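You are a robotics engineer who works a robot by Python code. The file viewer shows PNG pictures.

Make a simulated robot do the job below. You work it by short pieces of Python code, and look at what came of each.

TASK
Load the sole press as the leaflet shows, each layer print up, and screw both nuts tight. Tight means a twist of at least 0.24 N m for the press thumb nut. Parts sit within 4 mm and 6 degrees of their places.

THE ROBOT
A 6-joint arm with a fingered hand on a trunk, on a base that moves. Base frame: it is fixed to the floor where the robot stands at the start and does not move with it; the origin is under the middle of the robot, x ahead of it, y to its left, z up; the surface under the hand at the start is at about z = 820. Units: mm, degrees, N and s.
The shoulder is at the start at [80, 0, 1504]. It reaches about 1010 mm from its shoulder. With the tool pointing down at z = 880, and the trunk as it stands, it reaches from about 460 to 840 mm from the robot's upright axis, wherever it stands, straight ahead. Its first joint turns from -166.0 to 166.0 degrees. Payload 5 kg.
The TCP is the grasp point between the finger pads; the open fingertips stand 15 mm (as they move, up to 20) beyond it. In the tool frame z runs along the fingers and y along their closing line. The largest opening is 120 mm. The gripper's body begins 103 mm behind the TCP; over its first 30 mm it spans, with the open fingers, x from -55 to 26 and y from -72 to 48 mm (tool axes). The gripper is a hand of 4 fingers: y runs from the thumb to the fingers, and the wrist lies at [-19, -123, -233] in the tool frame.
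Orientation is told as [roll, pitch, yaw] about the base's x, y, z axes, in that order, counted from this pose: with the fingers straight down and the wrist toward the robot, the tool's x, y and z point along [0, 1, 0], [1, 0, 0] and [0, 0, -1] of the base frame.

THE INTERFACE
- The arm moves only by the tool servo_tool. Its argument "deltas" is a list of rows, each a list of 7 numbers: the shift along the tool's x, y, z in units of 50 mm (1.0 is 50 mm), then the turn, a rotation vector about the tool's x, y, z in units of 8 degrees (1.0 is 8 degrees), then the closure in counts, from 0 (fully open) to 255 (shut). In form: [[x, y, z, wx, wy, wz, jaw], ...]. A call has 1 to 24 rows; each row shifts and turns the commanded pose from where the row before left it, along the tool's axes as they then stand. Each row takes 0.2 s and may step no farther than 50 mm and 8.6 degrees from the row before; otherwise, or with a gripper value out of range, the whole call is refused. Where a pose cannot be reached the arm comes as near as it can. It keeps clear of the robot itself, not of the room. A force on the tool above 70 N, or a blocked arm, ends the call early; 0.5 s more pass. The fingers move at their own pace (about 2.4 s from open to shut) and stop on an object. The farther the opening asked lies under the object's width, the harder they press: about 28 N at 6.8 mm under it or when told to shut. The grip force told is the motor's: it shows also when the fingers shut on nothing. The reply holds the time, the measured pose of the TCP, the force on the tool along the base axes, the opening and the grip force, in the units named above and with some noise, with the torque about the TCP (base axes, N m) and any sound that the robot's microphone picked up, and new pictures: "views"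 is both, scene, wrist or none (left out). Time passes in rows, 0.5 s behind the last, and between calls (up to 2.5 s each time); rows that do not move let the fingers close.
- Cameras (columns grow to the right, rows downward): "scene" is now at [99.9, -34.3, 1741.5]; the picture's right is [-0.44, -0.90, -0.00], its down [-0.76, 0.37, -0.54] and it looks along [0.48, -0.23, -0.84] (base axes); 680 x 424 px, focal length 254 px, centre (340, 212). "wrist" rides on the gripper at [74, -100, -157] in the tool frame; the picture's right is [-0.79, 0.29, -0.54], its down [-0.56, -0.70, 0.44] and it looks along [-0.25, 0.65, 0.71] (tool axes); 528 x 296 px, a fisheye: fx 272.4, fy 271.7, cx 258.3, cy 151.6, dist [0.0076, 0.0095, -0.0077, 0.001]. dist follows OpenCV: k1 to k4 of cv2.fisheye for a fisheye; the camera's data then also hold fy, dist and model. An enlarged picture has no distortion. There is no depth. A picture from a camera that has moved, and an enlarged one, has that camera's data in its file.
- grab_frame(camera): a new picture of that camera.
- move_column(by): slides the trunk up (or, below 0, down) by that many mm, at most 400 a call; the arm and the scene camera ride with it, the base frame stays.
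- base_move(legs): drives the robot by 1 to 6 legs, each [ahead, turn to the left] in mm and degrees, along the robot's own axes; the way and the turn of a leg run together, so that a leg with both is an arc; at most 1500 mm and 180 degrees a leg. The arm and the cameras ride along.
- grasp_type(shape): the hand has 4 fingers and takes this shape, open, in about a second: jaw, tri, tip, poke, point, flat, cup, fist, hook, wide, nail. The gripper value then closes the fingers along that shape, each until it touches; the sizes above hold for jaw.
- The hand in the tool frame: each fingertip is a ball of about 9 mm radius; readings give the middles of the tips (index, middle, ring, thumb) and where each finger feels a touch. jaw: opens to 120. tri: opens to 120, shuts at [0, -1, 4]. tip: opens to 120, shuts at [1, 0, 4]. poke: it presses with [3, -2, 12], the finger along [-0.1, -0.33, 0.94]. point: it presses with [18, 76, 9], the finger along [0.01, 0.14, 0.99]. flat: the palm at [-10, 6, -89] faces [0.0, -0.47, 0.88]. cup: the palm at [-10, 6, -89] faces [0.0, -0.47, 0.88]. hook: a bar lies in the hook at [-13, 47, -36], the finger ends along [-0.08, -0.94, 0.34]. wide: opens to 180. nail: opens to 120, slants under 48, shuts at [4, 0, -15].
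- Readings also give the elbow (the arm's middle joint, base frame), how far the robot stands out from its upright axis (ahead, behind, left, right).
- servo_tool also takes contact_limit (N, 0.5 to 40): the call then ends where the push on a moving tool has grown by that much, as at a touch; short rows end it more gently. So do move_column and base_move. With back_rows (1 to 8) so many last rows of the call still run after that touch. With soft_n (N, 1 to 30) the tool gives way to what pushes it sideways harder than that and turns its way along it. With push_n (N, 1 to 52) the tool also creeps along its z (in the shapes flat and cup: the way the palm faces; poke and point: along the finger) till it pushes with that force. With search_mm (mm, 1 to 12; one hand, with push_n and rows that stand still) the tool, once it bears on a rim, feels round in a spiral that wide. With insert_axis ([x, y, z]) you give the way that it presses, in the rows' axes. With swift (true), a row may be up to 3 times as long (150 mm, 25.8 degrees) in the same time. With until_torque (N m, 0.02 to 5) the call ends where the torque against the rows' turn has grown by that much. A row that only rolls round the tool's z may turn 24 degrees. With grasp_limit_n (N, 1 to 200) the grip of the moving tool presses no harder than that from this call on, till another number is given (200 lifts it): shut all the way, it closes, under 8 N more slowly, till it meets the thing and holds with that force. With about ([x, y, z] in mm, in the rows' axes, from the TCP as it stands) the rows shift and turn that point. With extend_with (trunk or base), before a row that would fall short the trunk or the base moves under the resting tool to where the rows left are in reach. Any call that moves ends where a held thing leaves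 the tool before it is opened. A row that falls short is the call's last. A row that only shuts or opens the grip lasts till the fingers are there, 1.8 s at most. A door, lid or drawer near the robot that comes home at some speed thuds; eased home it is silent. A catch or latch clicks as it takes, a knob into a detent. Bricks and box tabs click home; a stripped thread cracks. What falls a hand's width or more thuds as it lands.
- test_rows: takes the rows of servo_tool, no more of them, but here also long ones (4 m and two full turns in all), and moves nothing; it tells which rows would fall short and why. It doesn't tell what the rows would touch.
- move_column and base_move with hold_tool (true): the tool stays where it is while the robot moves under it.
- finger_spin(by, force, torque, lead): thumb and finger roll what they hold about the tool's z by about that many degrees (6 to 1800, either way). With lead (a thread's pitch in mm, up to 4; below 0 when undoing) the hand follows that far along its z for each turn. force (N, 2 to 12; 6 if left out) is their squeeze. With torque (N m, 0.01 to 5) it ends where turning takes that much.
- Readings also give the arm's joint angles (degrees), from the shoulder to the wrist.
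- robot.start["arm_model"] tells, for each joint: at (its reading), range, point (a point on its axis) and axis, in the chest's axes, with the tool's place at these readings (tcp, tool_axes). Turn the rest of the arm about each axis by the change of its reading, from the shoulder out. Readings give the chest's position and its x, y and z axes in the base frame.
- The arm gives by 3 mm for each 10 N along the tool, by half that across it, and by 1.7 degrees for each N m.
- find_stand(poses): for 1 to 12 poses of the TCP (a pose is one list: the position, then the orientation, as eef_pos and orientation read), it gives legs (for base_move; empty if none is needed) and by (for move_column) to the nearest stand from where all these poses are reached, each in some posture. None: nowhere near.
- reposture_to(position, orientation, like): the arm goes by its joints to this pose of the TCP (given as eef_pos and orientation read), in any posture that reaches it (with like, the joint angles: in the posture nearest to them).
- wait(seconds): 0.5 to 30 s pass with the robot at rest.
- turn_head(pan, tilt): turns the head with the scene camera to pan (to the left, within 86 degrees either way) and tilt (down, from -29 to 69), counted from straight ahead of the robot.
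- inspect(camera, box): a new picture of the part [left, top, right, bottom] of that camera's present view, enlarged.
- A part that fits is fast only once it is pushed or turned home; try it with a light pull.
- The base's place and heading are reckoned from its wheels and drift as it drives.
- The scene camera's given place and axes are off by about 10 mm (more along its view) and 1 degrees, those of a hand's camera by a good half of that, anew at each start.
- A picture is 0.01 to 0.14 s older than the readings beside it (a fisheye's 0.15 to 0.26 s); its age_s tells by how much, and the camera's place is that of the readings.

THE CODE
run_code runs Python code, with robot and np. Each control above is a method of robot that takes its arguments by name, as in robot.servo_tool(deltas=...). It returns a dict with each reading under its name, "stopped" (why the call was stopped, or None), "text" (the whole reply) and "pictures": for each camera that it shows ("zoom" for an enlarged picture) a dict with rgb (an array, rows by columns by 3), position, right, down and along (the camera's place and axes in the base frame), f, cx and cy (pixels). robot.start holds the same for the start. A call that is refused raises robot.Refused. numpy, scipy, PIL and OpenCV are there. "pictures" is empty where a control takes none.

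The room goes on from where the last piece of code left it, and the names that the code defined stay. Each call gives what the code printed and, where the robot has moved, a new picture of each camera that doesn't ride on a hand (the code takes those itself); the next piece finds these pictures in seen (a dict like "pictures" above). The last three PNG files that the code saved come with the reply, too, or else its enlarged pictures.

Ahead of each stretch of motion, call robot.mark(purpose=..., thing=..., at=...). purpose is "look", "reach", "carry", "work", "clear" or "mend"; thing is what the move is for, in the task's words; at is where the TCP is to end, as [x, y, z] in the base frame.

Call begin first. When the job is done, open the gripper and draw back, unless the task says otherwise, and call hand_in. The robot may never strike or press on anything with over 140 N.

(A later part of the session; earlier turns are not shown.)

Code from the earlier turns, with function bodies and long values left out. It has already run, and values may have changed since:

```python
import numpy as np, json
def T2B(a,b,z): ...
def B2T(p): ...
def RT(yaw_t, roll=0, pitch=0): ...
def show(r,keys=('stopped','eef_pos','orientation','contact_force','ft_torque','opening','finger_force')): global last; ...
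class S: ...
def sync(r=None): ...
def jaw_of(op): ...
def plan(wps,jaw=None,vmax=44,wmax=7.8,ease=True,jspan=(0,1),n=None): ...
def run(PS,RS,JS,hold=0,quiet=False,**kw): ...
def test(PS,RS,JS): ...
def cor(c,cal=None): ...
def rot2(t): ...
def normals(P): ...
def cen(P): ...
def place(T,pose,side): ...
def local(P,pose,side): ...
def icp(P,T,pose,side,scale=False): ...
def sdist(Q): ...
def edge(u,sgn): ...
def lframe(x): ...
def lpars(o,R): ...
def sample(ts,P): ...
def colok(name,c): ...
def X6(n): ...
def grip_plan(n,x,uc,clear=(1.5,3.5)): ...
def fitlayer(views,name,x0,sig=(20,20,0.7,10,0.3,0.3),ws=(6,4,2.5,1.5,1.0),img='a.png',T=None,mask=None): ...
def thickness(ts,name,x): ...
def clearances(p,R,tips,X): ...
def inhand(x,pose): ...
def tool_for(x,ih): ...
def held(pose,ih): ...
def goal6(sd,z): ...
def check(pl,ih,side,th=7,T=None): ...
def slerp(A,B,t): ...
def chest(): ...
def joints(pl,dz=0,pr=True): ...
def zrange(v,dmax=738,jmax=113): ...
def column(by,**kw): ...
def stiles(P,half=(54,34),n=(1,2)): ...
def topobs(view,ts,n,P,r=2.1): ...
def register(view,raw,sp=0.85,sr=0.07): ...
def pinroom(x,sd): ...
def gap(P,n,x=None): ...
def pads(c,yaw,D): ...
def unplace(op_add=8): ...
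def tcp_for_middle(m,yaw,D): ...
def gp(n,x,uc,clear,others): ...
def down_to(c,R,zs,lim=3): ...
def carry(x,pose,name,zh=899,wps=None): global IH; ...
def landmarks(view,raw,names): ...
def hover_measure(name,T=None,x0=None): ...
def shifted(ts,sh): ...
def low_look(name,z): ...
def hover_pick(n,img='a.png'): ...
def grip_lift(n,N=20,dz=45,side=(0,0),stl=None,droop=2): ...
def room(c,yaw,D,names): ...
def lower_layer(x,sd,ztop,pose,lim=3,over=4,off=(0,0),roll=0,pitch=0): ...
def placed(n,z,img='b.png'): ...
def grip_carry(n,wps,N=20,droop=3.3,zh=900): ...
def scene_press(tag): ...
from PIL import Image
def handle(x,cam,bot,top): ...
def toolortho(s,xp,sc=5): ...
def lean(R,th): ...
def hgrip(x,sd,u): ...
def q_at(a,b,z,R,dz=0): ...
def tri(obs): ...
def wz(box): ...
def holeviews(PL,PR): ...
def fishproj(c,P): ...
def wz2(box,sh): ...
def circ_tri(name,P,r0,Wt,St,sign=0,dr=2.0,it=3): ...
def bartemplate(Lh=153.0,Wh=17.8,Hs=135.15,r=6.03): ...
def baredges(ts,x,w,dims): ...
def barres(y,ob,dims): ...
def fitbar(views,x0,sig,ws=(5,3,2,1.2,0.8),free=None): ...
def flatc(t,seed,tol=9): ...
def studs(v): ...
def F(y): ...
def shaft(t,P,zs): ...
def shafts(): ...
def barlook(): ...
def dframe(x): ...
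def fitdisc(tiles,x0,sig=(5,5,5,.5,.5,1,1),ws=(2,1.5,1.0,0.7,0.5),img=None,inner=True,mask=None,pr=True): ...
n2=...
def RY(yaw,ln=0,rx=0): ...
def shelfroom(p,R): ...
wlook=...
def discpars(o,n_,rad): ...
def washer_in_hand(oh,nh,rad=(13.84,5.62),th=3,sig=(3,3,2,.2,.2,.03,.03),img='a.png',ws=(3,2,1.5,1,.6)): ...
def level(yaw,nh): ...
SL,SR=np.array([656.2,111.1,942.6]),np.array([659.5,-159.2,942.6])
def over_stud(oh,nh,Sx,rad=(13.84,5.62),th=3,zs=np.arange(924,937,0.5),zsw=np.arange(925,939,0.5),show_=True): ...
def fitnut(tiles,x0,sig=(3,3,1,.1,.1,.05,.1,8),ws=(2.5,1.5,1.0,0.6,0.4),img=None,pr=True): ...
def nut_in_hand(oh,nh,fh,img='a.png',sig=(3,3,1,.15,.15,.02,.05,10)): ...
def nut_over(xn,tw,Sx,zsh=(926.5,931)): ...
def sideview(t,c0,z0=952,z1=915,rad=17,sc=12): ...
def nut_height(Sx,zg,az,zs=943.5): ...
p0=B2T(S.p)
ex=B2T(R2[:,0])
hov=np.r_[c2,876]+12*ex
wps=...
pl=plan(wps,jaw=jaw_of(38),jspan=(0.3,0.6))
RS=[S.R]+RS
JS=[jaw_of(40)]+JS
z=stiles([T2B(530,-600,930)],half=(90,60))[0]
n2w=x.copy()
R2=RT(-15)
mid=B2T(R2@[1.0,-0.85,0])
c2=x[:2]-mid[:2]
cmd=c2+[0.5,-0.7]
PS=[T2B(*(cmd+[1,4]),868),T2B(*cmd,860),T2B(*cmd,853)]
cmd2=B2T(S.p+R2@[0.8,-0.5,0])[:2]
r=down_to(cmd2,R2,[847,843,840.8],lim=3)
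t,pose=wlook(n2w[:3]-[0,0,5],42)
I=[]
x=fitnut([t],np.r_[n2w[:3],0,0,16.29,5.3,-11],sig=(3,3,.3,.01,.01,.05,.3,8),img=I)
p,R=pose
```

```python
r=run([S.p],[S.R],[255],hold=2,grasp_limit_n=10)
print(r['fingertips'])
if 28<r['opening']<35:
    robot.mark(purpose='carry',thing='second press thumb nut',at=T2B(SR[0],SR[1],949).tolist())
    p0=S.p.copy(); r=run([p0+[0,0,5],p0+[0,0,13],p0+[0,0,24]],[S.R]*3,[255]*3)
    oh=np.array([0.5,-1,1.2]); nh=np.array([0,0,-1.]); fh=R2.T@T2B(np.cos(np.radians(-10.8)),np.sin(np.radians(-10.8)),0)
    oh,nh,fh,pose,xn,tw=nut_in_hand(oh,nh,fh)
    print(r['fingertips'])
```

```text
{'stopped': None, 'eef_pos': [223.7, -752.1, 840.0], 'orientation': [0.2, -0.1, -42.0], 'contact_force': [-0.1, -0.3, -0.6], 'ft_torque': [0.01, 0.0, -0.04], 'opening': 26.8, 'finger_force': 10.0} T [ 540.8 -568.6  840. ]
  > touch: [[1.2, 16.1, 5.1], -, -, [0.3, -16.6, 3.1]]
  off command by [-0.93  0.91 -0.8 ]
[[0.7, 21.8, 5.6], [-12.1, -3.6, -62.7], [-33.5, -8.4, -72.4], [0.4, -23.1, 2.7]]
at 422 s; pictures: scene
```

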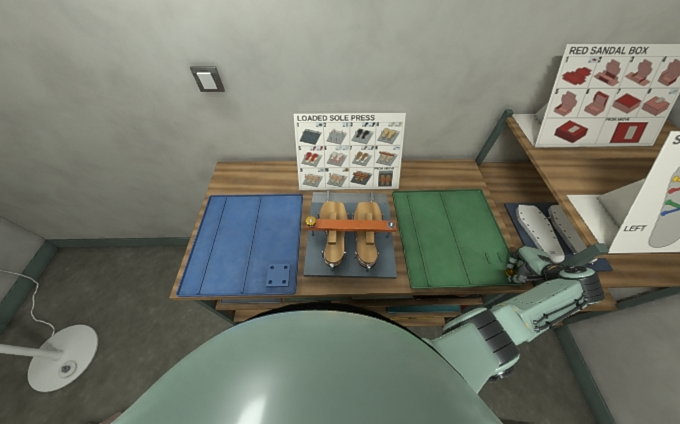

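```python
robot.mark(purpose='carry',thing='second press thumb nut',at=T2B(SR[0],SR[1],949).tolist())
p0=S.p.copy(); r=run([p0+[0,0,5],p0+[0,0,13],p0+[0,0,24]],[S.R]*3,[255]*3)
oh=np.array([0.8,-0.8,1.0]); nh=np.array([0,0,-1.]); fh=R2.T@T2B(np.cos(np.radians(-10.8)),np.sin(np.radians(-10.8)),0)
oh,nh,fh,pose,xn,tw=nut_in_hand(oh,nh,fh)
print(r['fingertips'])
```

```text
{'stopped': None, 'eef_pos': [223.3, -752.1, 864.0], 'orientation': [0.2, -0.1, -42.0], 'contact_force': [0.1, -0.7, 0.0], 'ft_torque': [-0.03, -0.02, 0.02], 'opening': 26.4, 'finger_force': 10.5} T [ 540.4 -568.7  864. ]
  > touch: [[1.2, 16.5, 5.3], -, -, [0.5, -16.2, 2.5]]
  off command by [-1.33  0.91 -0.8 ]
nut [ 540.41 -568.14  863.37    0.01   -0.03   16.29    5.88   -9.53] tilt [ 0.6 -1.7] med 0.06 [79, 43]
top centre in tool [1.15 0.17 0.8 ] normal [-0.02  0.02 -1.  ]
[[0.7, 21.8, 5.6], [-10.9, -3.2, -69.0], [-32.9, -5.6, -77.8], [0.4, -23.1, 2.7]]
at 423 s; pictures: scene, a.png, b.png
```

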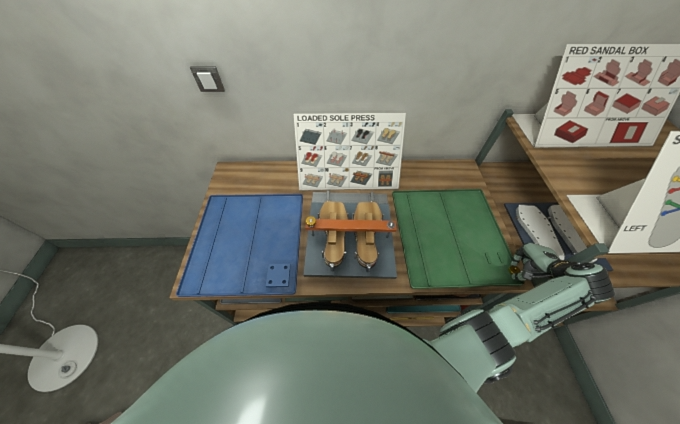

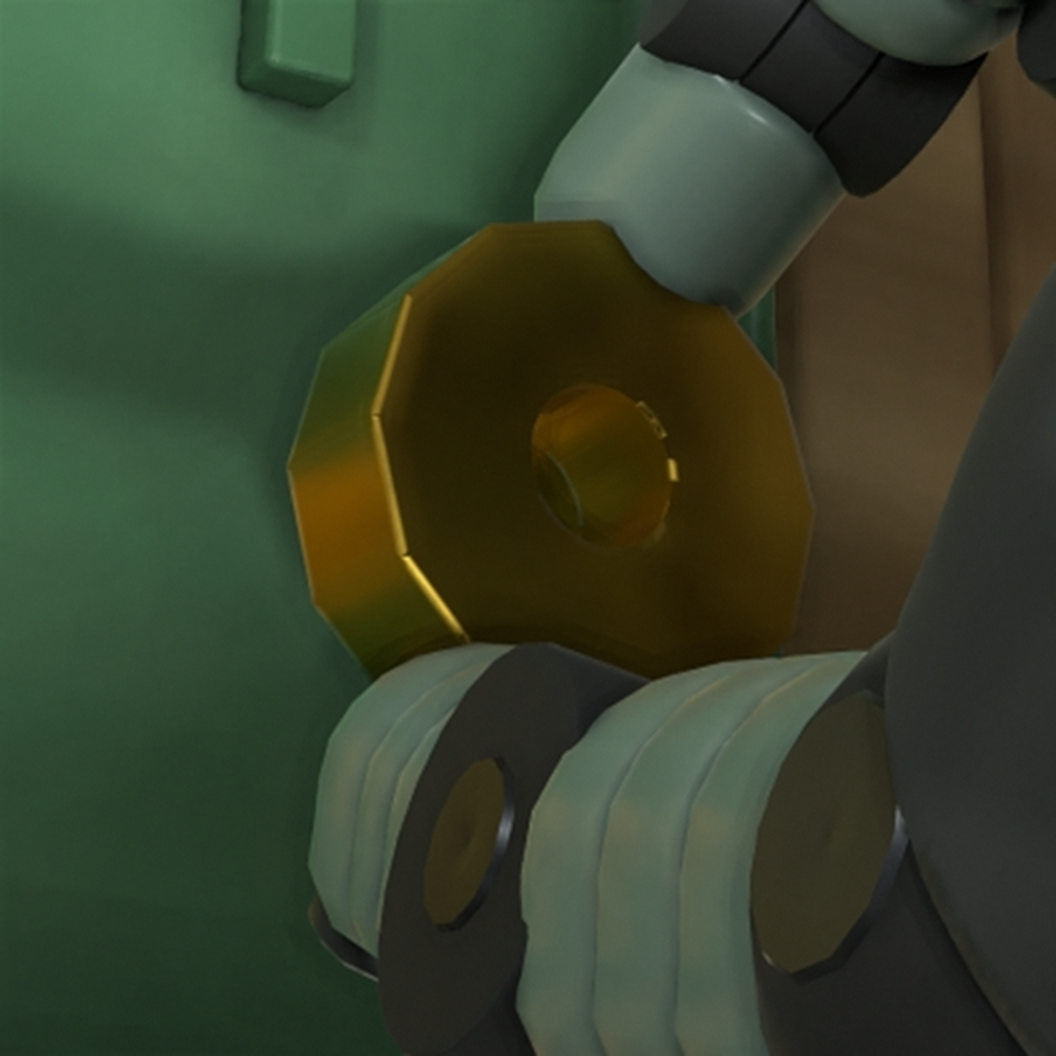

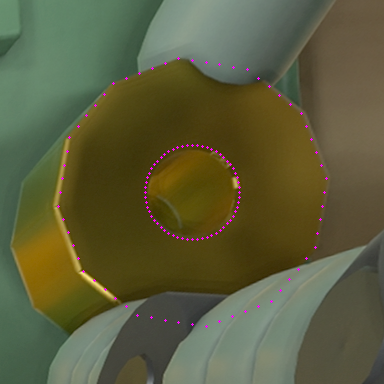

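```python
for yw in(0,20,35,45,55,65): print(yw,q_at(SR[0],SR[1],966,RT(yw)),q_at(SR[0],SR[1],943,RT(yw)))
R3=RT(48); tgt=T2B(SR[0],SR[1],967)-R3@oh
p0=B2T(S.p)
wps=[(T2B(p0[0]+8,p0[1]+45,895),RT(-14)),(T2B(600,-350,970),RT(12)),(T2B(648,-200,985),RT(42)),(tgt+[0,0,8],R3),(tgt,R3)]
pl=plan(wps,jaw=255,vmax=36)
print(len(pl[0])); print(np.array([B2T(p) for p in pl[0]]).round())
joints(pl); print(test(*pl))
print([shelfroom(p,R)['hand'] for p,R in zip(pl[0],pl[1])][:6])
```

```text
0 (array([ 29.,  12., 113.,  16., -90., -22.]), np.float64(0.0)) (array([ 29.,  10., 110.,  16., -87., -23.]), np.float64(0.0))
20 (array([ 33.,  16., 107.,  28., -96., -41.]), np.float64(0.0)) (array([ 33.,  14., 105.,  28., -93., -43.]), np.float64(0.0))
35 (array([  34.,   19.,  101.,   34., -102.,  -54.]), np.float64(0.0)) (array([ 34.,  18.,  99.,  34., -99., -56.]), np.float64(0.0))
45 (array([  35.,   22.,   97.,   38., -106.,  -63.]), np.float64(0.0)) (array([  35.,   21.,   94.,   37., -103.,  -65.]), np.float64(0.0))
55 (array([  35.,   25.,   92.,   40., -110.,  -71.]), np.float64(0.0)) (array([  35.,   24.,   90.,   39., -107.,  -73.]), np.float64(0.0))
65 (array([  34.,   28.,   87.,   41., -114.,  -79.]), np.float64(0.0)) (array([  34.,   27.,   85.,   40., -111.,  -82.]), np.float64(0.0))
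15
[[ 544. -554.  876.]
 [ 550. -526.  894.]
 [ 556. -497.  910.]
 [ 564. -468.  925.]
 [ 573. -439.  940.]
 [ 582. -409.  953.]
 [ 591. -379.  964.]
 [ 601. -347.  970.]
 [ 611. -315.  975.]
 [ 621. -284.  980.]
 [ 631. -252.  983.]
 [ 642. -220.  985.]
 [ 652. -187.  984.]
 [ 660. -162.  979.]
 [ 660. -160.  968.]]
j6 [ -71  -76  -80  -84  -88  -92  -96  -98 -101 -103 -106 -108 -109 -108 -107] elbow min 58.0 err 0.0
every row is in reach
fingertips at the last pose, as now bent (base frame): [[535.0, -433.0, 963.0], [516.0, -453.0, 1037.0], [521.0, -475.0, 1046.0], [493.0, -450.0, 965.0]]
[np.float64(27.0), np.float64(54.0), np.float64(83.0), np.float64(113.0), np.float64(144.0), np.float64(173.0)]
at 423 s; pictures: scene
```

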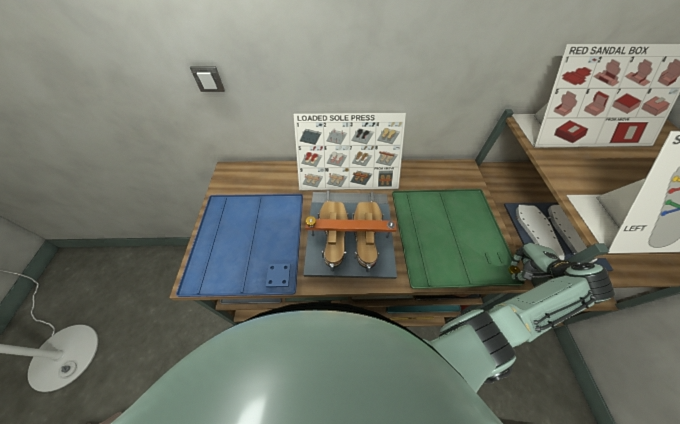

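```python
R3=RT(54); tgt=T2B(SR[0],SR[1],967)-R3@oh
wps=[(T2B(p0[0]+8,p0[1]+45,895),RT(-14)),(T2B(600,-350,968),RT(14)),(T2B(648,-200,984),RT(47)),(tgt+[0,0,9],R3),(tgt,R3)]
pl=plan(wps,jaw=255,vmax=32); joints(pl)
r=run(*pl)
oh,nh,fh,pose,xn,tw=nut_in_hand(oh,nh,fh)
mv=nut_over(xn,tw,SR)
z=stiles([T2B(SR[0],SR[1],945)],half=(36,24))[0]; Image.fromarray(z['rgb']).save('c.png')
```

```text
j6 [ -70  -75  -79  -83  -87  -91  -94  -97 -100 -103 -105 -108 -109 -111 -111 -110] elbow min 58.0 err 0.0
{'stopped': None, 'eef_pos': [515.2, -441.8, 966.3], 'orientation': [0.0, 0.2, 26.7], 'contact_force': [0.5, -0.7, -1.5], 'ft_torque': [-0.01, 0.03, 0.01], 'opening': 26.6, 'finger_force': 10.2} T [ 659.6 -159.8  966.3]
  > touch: [[1.1, 16.3, 5.1], -, -, [0.0, -15.6, 3.8]]
  off command by [-0.52  0.55 -1.5 ]
nut [ 659.39 -159.07  965.21    0.03   -0.01   16.29    5.88   60.36] tilt [ 1.5 -0.7] med 0.1 [80, 50]
top centre in tool [0.6  0.59 1.55] normal [-0.03  0.   -1.  ]
nut [ 659.36 -159.05  965.21] washer [ 659.22 -159.77] off -0.65 along [-0.27  0.96]
nut [ 659.33 -159.18  965.21] washer [ 660.  -159.9] off -0.44 along [0.34 0.94]
move to the washer centre [ 0.32 -0.58]
stud against the washer centre (np.float64(-0.2249999999998753), 10.25, array([-0.27,  0.96]), 9)
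stud against the washer centre (np.float64(0.30000000000013216), 9.700000000000001, array([0.34, 0.94]), 9)
at 427 s; pictures: scene, a.png, b.png, c.png
```

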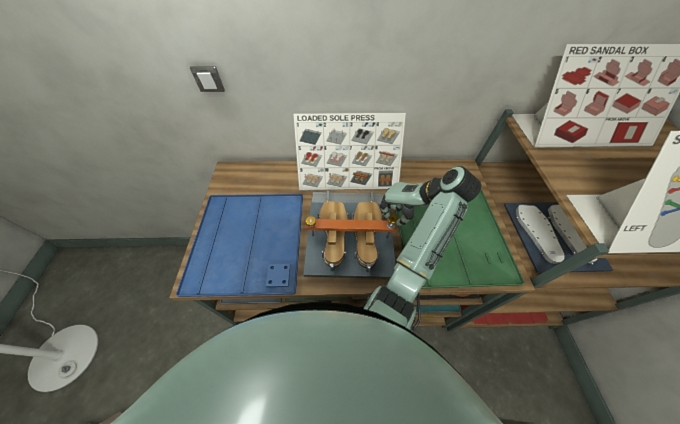

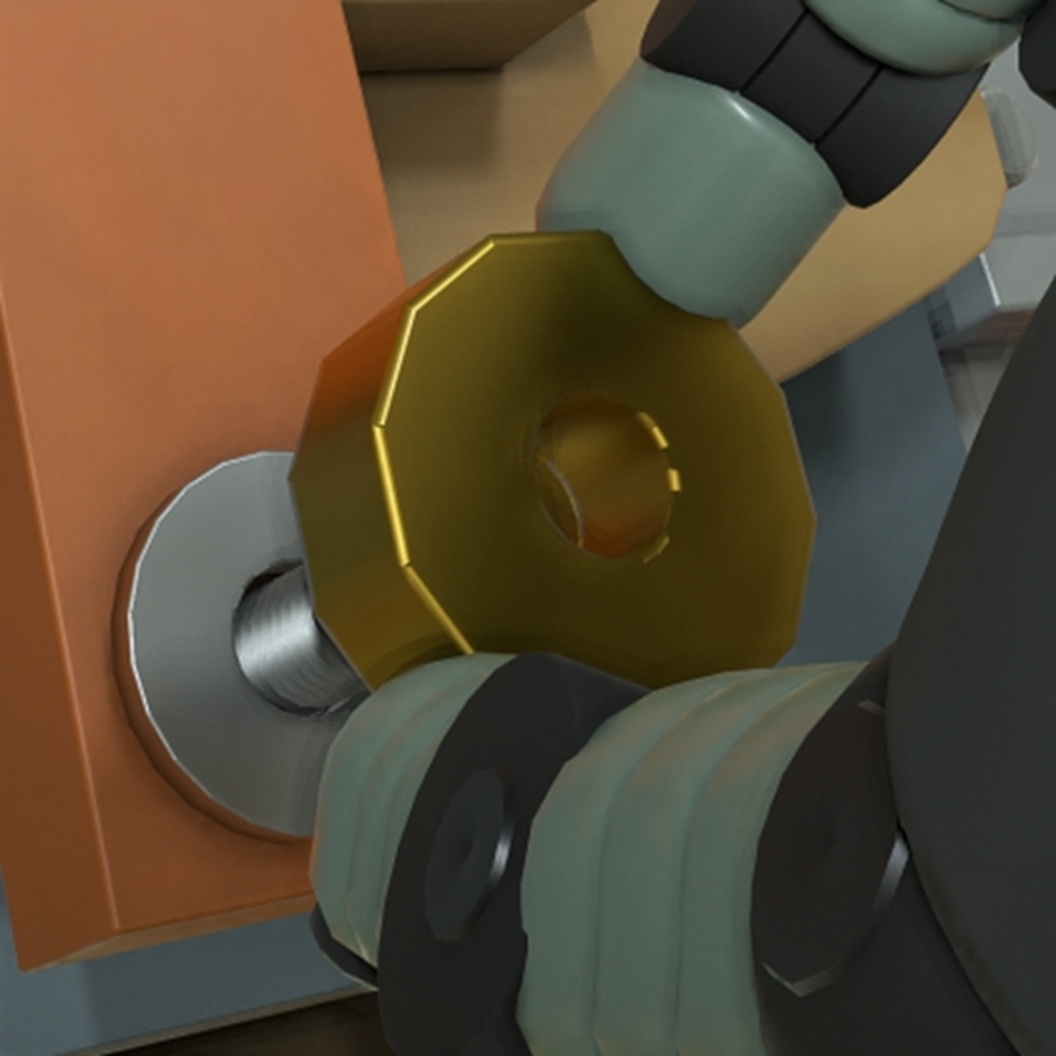

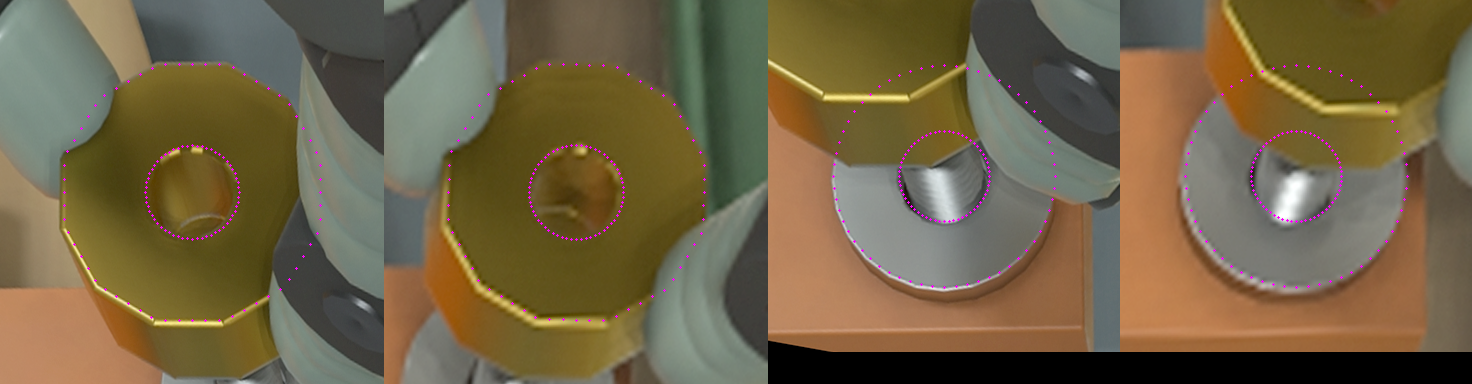

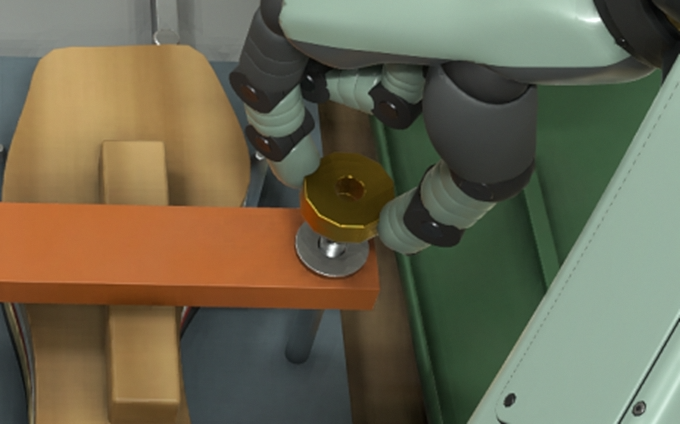

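```python
c3=B2T(S.p)[:2]+[0.6,-0.4]
r=down_to(c3,R3,[963,960,957,954.5,952.5,951,950,949,948,947],lim=3)
oh,nh,fh,pose,xn,tw=nut_in_hand(oh,nh,fh)
z=stiles([T2B(SR[0],SR[1],940)],half=(30,20))[0]; Image.fromarray(z['rgb']).save('c.png')
```

```text
{'stopped': "stopped in row 10: the force on the tool changed by as much as was asked; the commanded pose now lies on the row's line, as far along as the tool got", 'eef_pos': [514.2, -443.0, 949.3], 'orientation': [0.0, 0.1, 26.7], 'contact_force': [-0.4, -0.2, 0.8], 'ft_torque': [0.05, -0.04, 0.0], 'opening': 26.5, 'finger_force': 10.0} T [ 659.3 -161.3  949.3]
  > touch: [[0.8, 17.0, 5.3], -, -, [0.0, -14.8, 2.7]]
z 949.2195023446698
nut [ 660.51 -160.34  946.5     0.01   -0.01   16.29    5.87   59.95] tilt [ 0.8 -0.8] med 0.08 [78, 54]
top centre in tool [-0.02  1.31  2.72] normal [-0.02 -0.01 -1.  ]
at 429 s; pictures: scene, a.png, b.png, c.png
```

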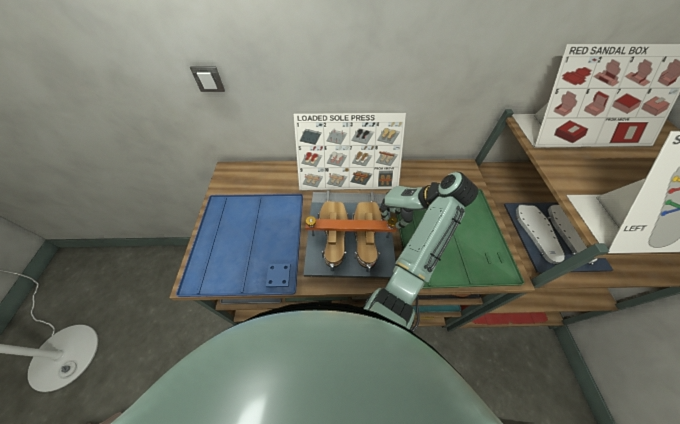

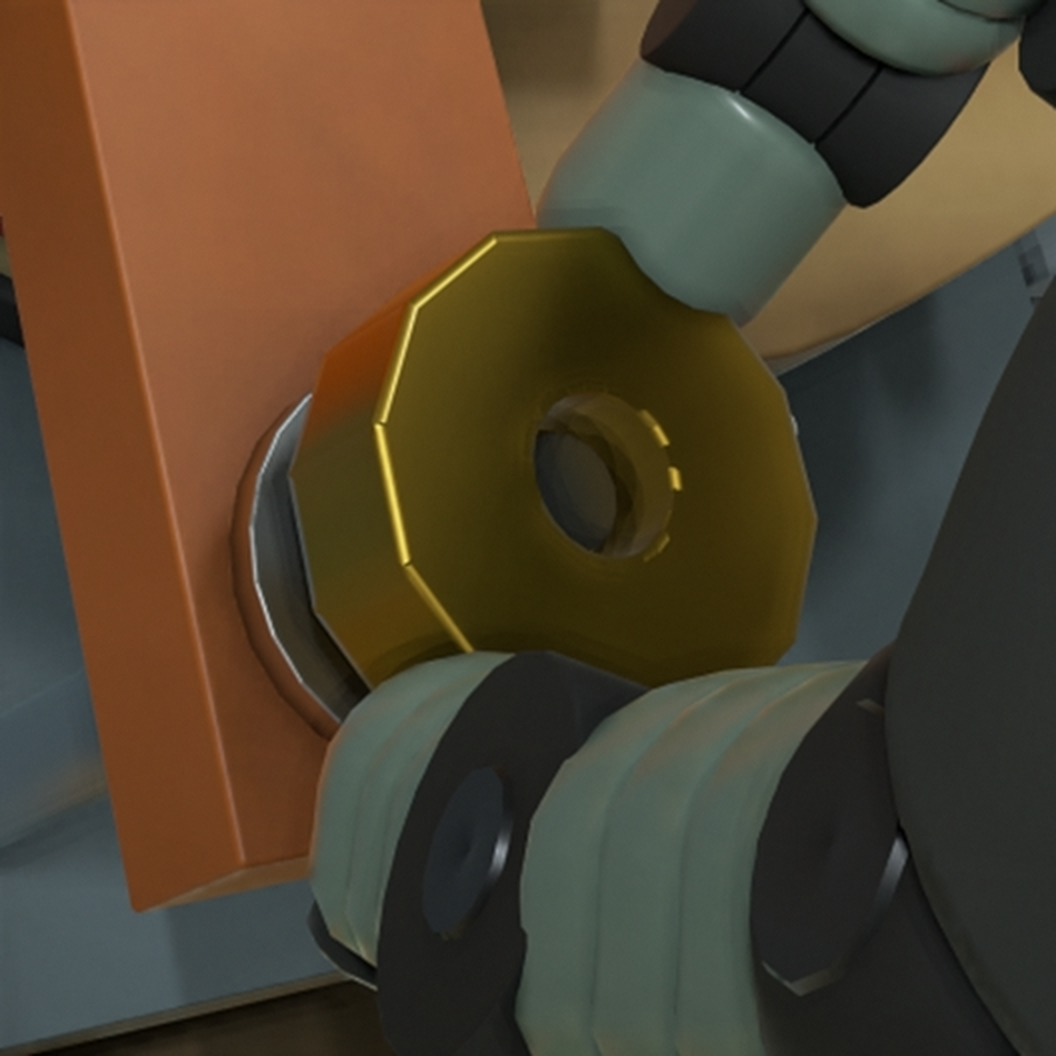

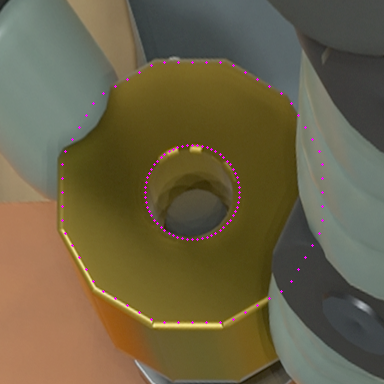

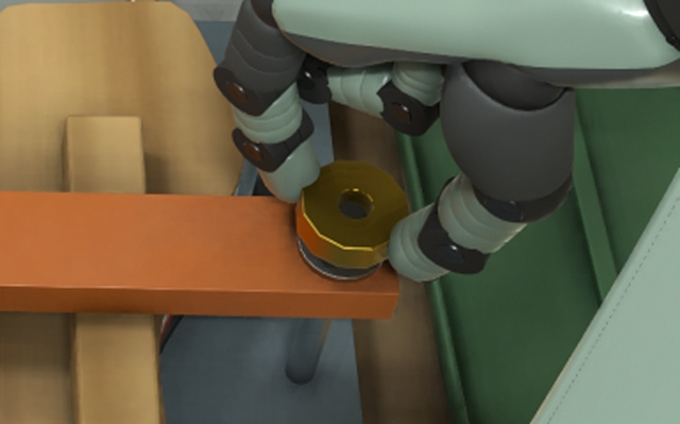

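```python
robot.mark(purpose='work',thing='second press thumb nut',at=T2B(SR[0],SR[1],943).tolist())
r=robot.finger_spin(by=540,force=6,torque=0.1,lead=1.9); sync(r); show(r); print(r['text'][:600])
out=nut_height(np.array([659.6,-159.6]),945.3,0)
```

```text
{'stopped': None, 'eef_pos': [514.7, -442.2, 945.5], 'orientation': [0.0, 0.1, 26.7], 'contact_force': [0.2, 0.2, 0.2], 'ft_torque': [-0.01, 0.05, -0.01], 'opening': 31.5, 'finger_force': 0.1} T [ 659.4 -160.3  945.5]
  > fingers rolled: 540.0
time_s: 457.6
eef_pos: [514.7, -442.2, 945.5]
orientation: [0.0, 0.1, 26.7]
contact_force: [0.2, 0.2, 0.2]
ft_torque: [-0.01, 0.05, -0.01]
opening: 31.5
finger_force: 0.1
shape: tip
fingertips: [[7.3, 25.8, 4.5], [-11.2, -2.8, -59.9], [-32.5, -7.4, -69.4], [-5.9, -25.6, 3.9]]
joint angles: [34.8, 23.9, 0.0, 90.5, 38.8, -107.1, -71.9]
elbow: [252.1, -231.5, 1072.1]
trunk travel left (down, up): [-709.0, 131.0]
robot x, y, heading: [76.6, -31.3, -24.7]
stands out: [643.0, 296.0, 338.0, 365.0]
chest position: [74.4, -29.0, 1430.9]
chest axes: [[0.9091, -0.4165, -0.0001], [0.4165, 0.9091, 0.0001],
nut centre [ 658.2  -159.64] flat 13.6 stud top [ 658.32 -159.34] -> nut top z 945.05
nut centre [ 659.23 -159.42] flat 15.7 stud top [ 659.19 -159.36] -> nut top z 945.37
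at 458 s; pictures: scene, b.png, a.png
```

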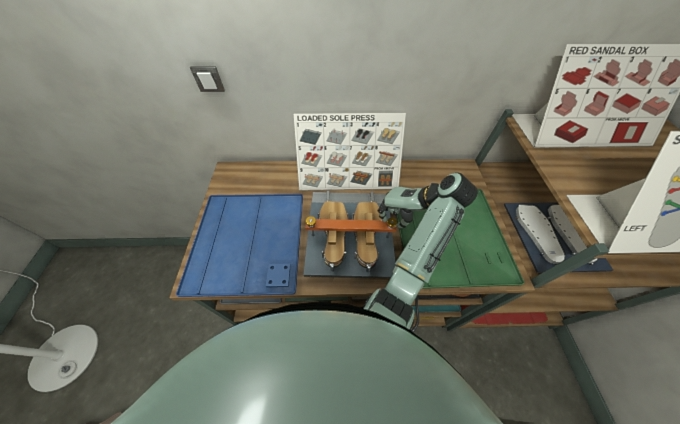

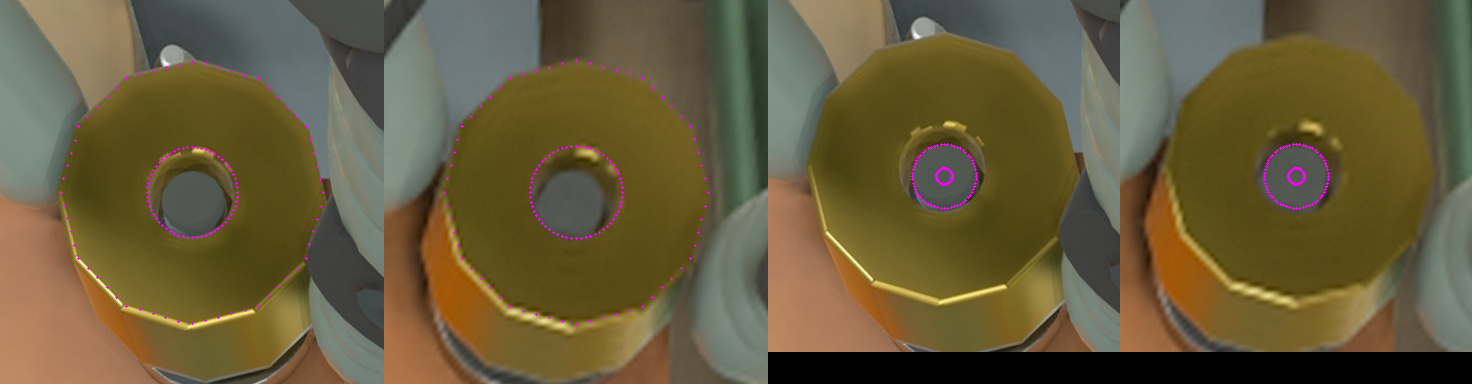

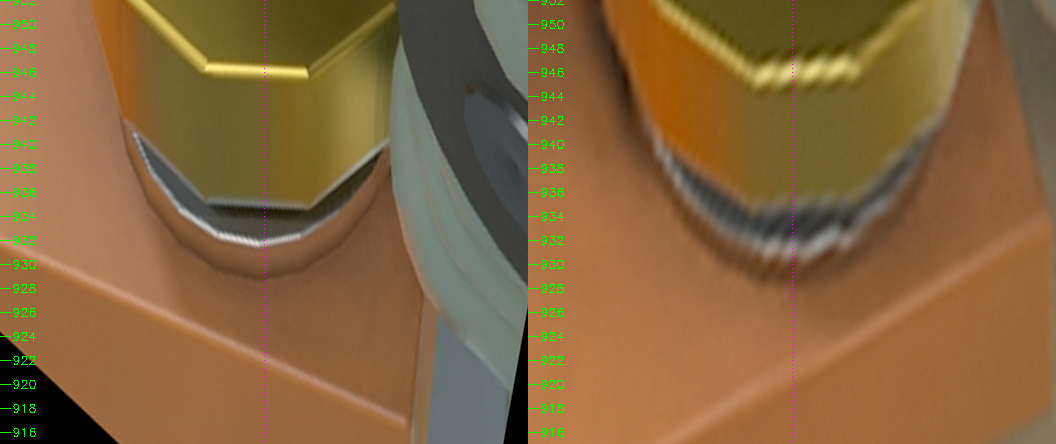

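```python
r=robot.finger_spin(by=900,force=6,torque=0.1,lead=1.5); sync(r); show(r); print(r['text'][:200]); print(r['text'][-300:])
out=nut_height(np.array([659.3,-159.5]),942.3,0)
```

```text
{'stopped': 'the twist at the wrist rose to the torque asked for', 'eef_pos': [518.2, -445.0, 940.5], 'orientation': [0.3, -0.6, 11.8], 'contact_force': [0.6, -0.4, -0.3], 'ft_torque': [-0.01, 0.01, 0.0], 'opening': 50.4, 'finger_force': 0.1} T [ 663.7 -161.2  940.5]
  > fingers rolled: 573.0
time_s: 513.4
eef_pos: [518.2, -445.0, 940.5]
orientation: [0.3, -0.6, 11.8]
contact_force: [0.6, -0.4, -0.3]
mean force: [0.04, -0.74, 0.61]
ft_torque: [-0.01, 0.01, 0.0]
opening: 50.4
finger_force: 
3, -24.7]
stands out: [642.0, 296.0, 338.0, 349.0]
chest position: [74.4, -28.9, 1430.9]
chest axes: [[0.9092, -0.4164, -0.0001], [0.4164, 0.9092, 0.0001], [0.0, -0.0001, 1.0]]
head pan, tilt: [-0.1, 55.0]
fingers rolled: 573.0
strokes: 15
stopped: the twist at the wrist rose to the torque asked for
nut centre [ 660.16 -159.84] flat 23.6 stud top [ 660.38 -159.56] -> nut top z 942.01
nut centre [ 659.18 -159.55] flat 22.8 stud top [ 659.26 -159.33] -> nut top z 942.3
at 513 s; pictures: scene, b.png, a.png
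```

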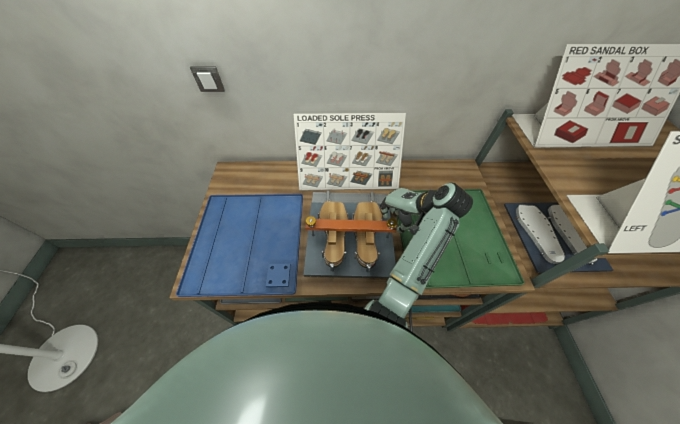

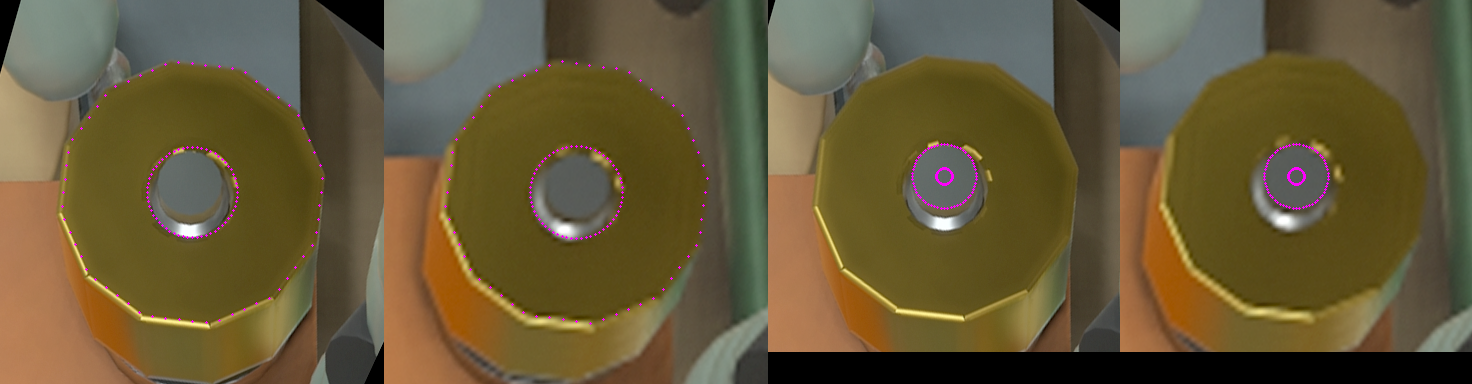

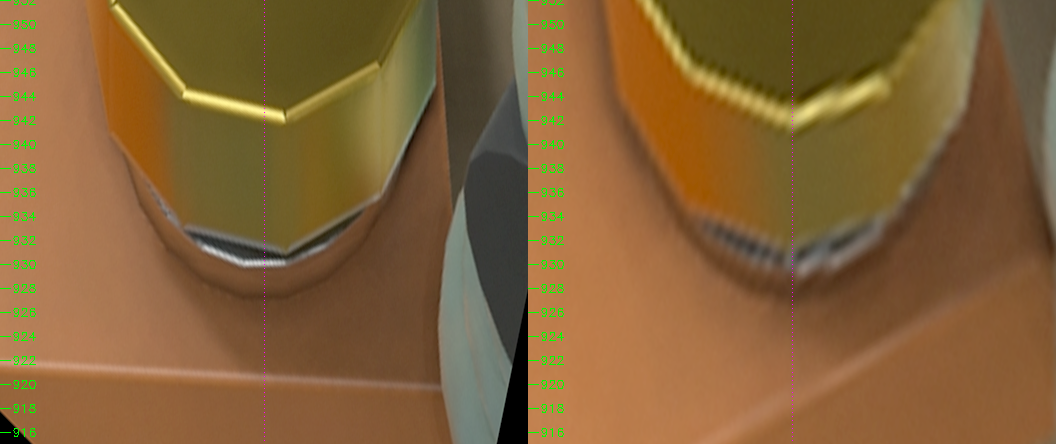

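```python
print(r['text'])
t,pose=wlook(np.array([659.5,-159.6,935]),60); Image.fromarray(t['rgb']).resize((900,900),Image.LANCZOS).save('a.png')
p,R=pose; print(B2T(p), R.T@(T2B(660.16,-159.84,942.2)-p))
z=stiles([T2B(657,-25,915)],half=(60,38))[0]; Image.fromarray(z['rgb']).resize((1360,848),Image.LANCZOS).save('b.png')
z=stiles([T2B(656,111,935)],half=(20,12))[0]; Image.fromarray(sideview(cor(z),np.array([655.3,110.8]))).save('c.png')
```

```text
time_s: 513.4
eef_pos: [518.2, -445.0, 940.5]
orientation: [0.3, -0.6, 11.8]
contact_force: [0.6, -0.4, -0.3]
mean force: [0.04, -0.74, 0.61]
ft_torque: [-0.01, 0.01, 0.0]
opening: 50.4
finger_force: 0.1
shape: tip
fingertips: [[-0.5, 33.2, 4.4], [-11.5, -4.8, -56.7], [-33.6, -8.7, -66.1], [-1.5, -34.7, 3.4]]
joint angles: [35.0, 19.7, 0.0, 95.7, 36.1, -99.7, -60.1]
elbow: [235.8, -210.9, 1060.3]
trunk travel left (down, up): [-709.0, 131.0]
robot x, y, heading: [76.6, -31.3, -24.7]
stands out: [642.0, 296.0, 338.0, 349.0]
chest position: [74.4, -28.9, 1430.9]
chest axes: [[0.9092, -0.4164, -0.0001], [0.4164, 0.9092, 0.0001], [0.0, -0.0001, 1.0]]
head pan, tilt: [-0.1, 55.0]
fingers rolled: 573.0
strokes: 15
stopped: the twist at the wrist rose to the torque asked for
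[ 663.61 -161.84  939.73] [ 3.73 -1.42 -2.47]
at 513 s; pictures: a.png, b.png, c.png
```

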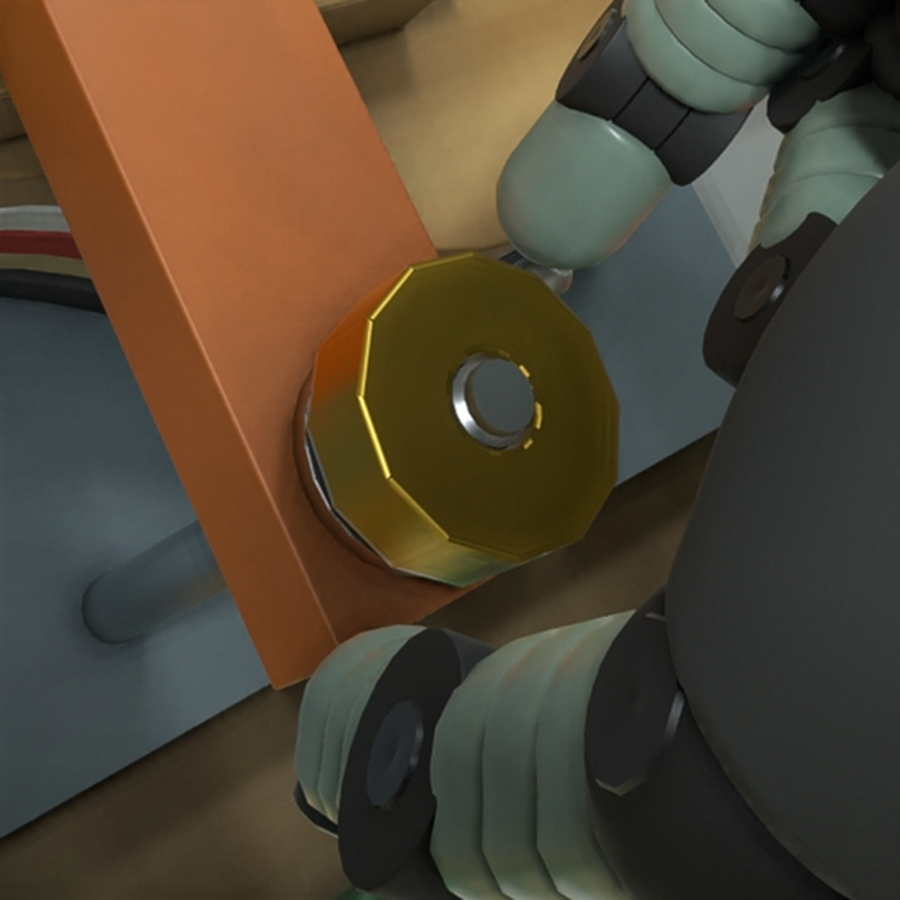

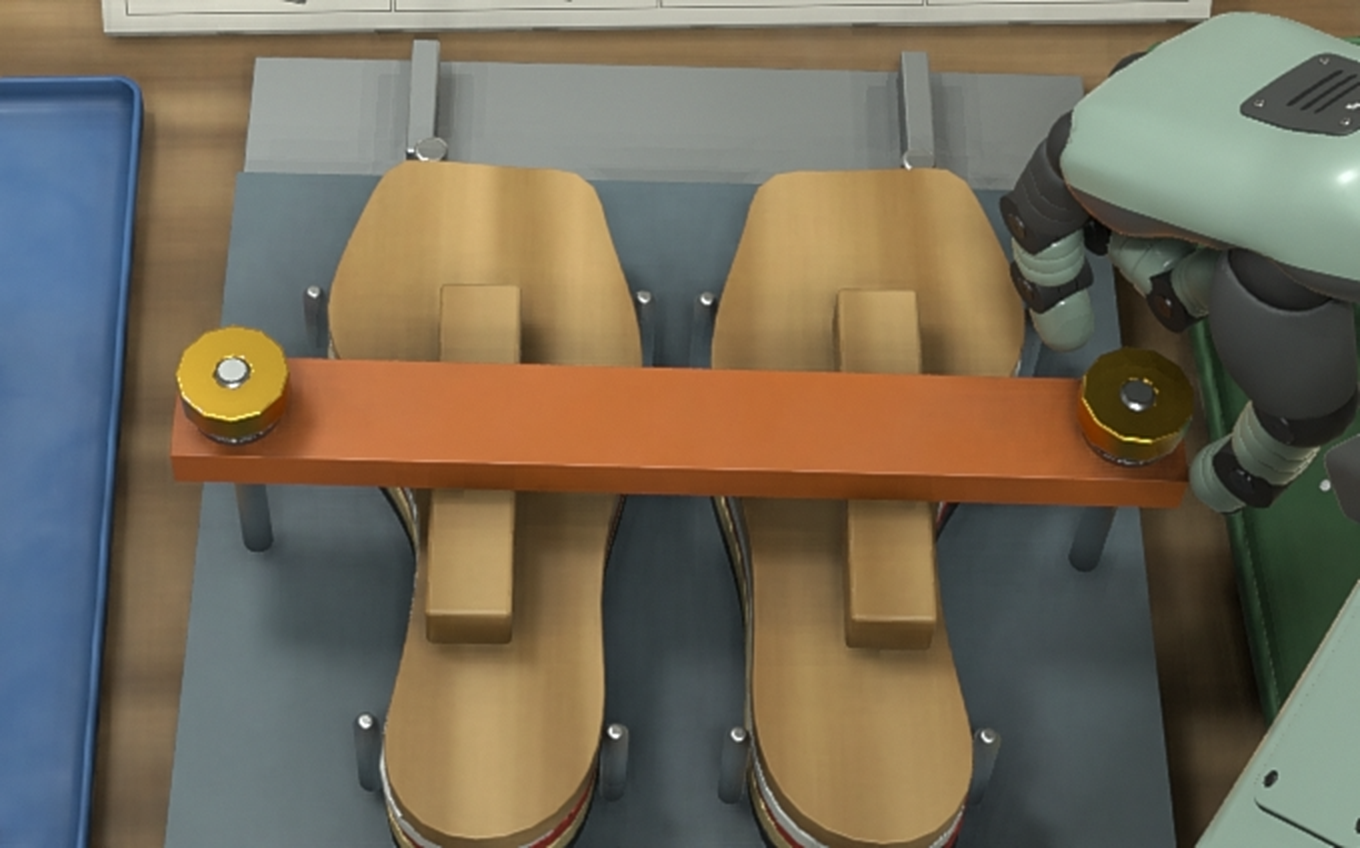

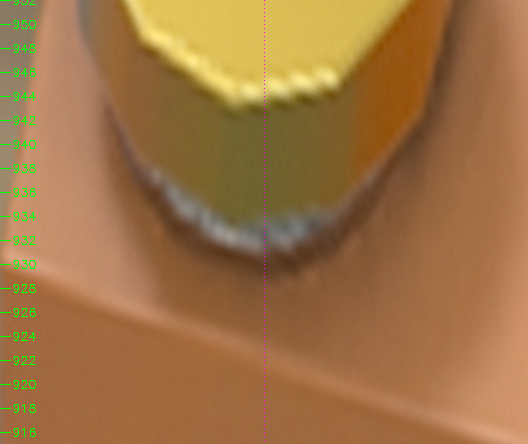

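```python
S.jaw=jaw_of(50)
R4=RT(52); NRc=np.array([659.7,-159.7]); tgt=T2B(*NRc,941.8)-R4@[0.6,0.3,0]
robot.mark(purpose='work',thing='second press thumb nut',at=tgt.tolist())
pl=plan([(tgt,R4)],jaw=jaw_of(36),n=3,ease=False)
r=run(*pl,grasp_limit_n=200)
t,pose=wlook(np.r_[NRc,935],42); I=[]; x=fitnut([t],np.r_[NRc,942.2,0,0,16.29,5.6,23.3],sig=(3,3,.01,.002,.002,.3,.4,8),img=I); Image.fromarray(I[0]).save('b.png')
Image.fromarray(t['rgb']).resize((800,800),Image.LANCZOS).save('a.png')
p,R=pose; print(B2T(p),'nut in tool',R.T@(T2B(*x[:3])-p),r['fingertips'])
```

```text
{'stopped': None, 'eef_pos': [514.6, -442.5, 940.4], 'orientation': [0.1, -0.2, 24.9], 'contact_force': [0.9, -0.4, -0.8], 'ft_torque': [-0.02, 0.03, -0.01], 'opening': 34.5, 'finger_force': 11.3} T [ 659.4 -160.6  940.4]
  > touch: [[-0.2, 17.5, 3.8], -, -, [0.4, -16.2, 3.6]]
  off command by [-0.68 -0.04 -1.4 ]
nut [ 659.29 -159.83  942.2     0.      0.     15.95    5.61   23.38] tilt [0. 0.] med 0.09 [113, 47]
[ 658.72 -161.21  940.79] nut in tool [ 0.41  1.44 -1.41] [[1.5, 25.1, 4.0], [-11.0, -3.8, -58.1], [-33.4, -7.5, -68.3], [-0.2, -22.6, 3.1]]
at 515 s; pictures: scene, b.png, a.png
```

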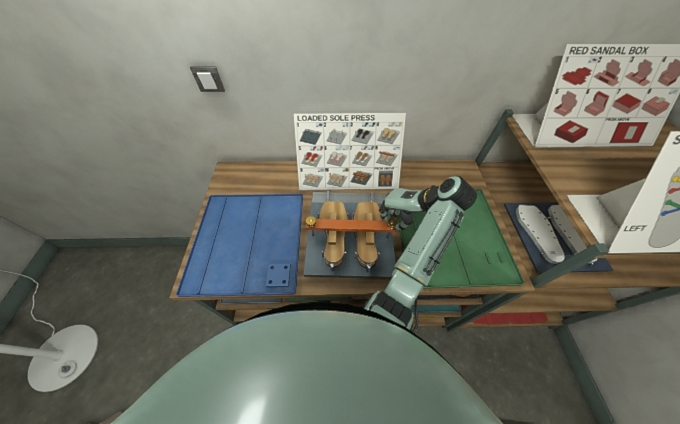

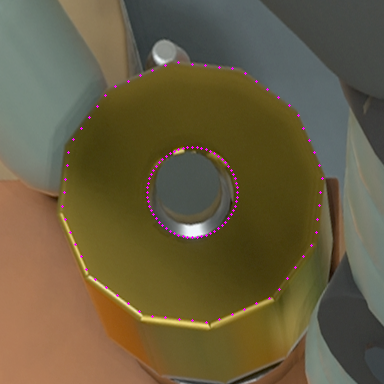

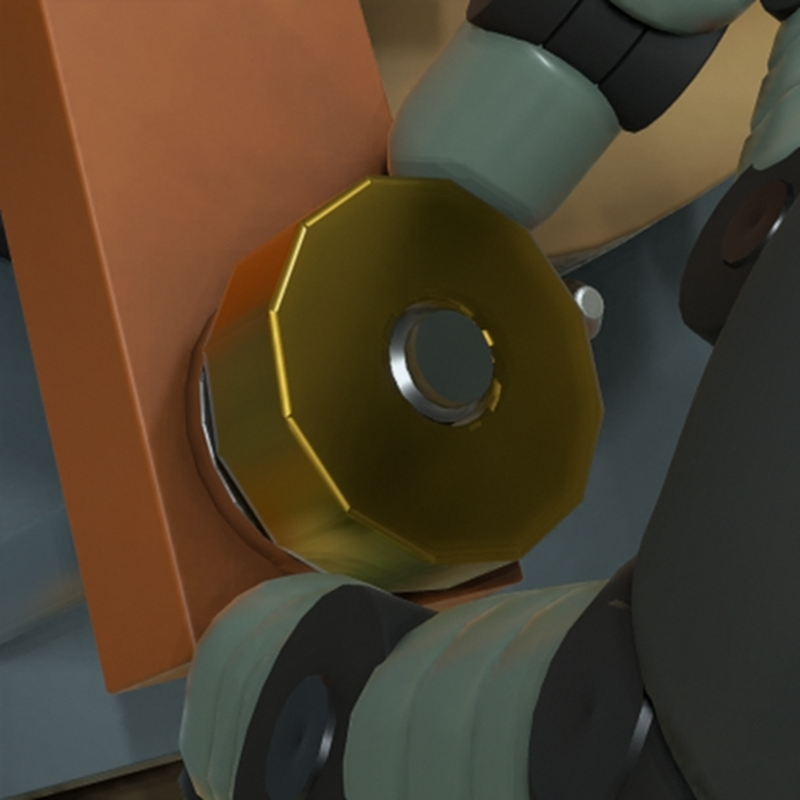

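```python
r=robot.servo_tool(deltas=[[0,0,0,0,0,0,255]]*2,grasp_limit_n=200); S.jaw=255; show(r); print(r['fingertips'])
r=robot.servo_tool(deltas=[[0,0,0,0,0,2/8,255]]*24,until_torque=0.32,about=[0.3,0.7,0]); sync(r); show(r); print(r['fingertips'])
t,pose=wlook(np.r_[NRc,935],42); I=[]; x=fitnut([t],np.r_[NRc,942.2,0,0,16.29,5.6,23.3-(25-r['orientation'][2])*0.6],sig=(3,3,.01,.002,.002,.3,.4,8),img=I); Image.fromarray(I[0]).save('b.png')
Image.fromarray(t['rgb']).resize((800,800),Image.LANCZOS).save('a.png')
```

```text
{'stopped': None, 'eef_pos': [514.7, -442.6, 940.7], 'orientation': [0.1, -0.2, 24.8], 'contact_force': [1.3, -0.1, 0.0], 'ft_torque': [-0.01, -0.03, -0.04], 'opening': 28.8, 'finger_force': 27.8} T [ 659.5 -160.7  940.7]
  > touch: [[2.1, 18.5, 5.1], -, -, [0.1, -15.5, 2.9]]
[[1.0, 24.1, 5.1], [-11.3, -3.4, -68.0], [-32.5, -6.9, -76.6], [-0.2, -22.6, 3.1]]
{'stopped': 'stopped in row 23: the torque grew by the amount asked; the commanded pose is now the measured one', 'eef_pos': [514.5, -442.4, 940.1], 'orientation': [0.2, -0.2, -18.6], 'contact_force': [-0.6, -1.6, 1.2], 'ft_torque': [-0.05, 0.0, 0.31], 'opening': 27.4, 'finger_force': 27.7} T [ 659.3 -160.6  940.1]
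  > touch: [[2.4, 16.1, 4.1], -, -, [2.8, -15.0, 3.0]]
[[3.4, 21.6, 4.2], [-11.7, -2.2, -70.7], [-33.6, -4.2, -77.5], [3.2, -22.0, 2.7]]
nut [ 658.13 -159.13  942.2     0.     -0.     15.86    5.64    4.39] tilt [ 0. -0.] med 0.08 [78, 51]
at 522 s; pictures: scene, b.png, a.png
```

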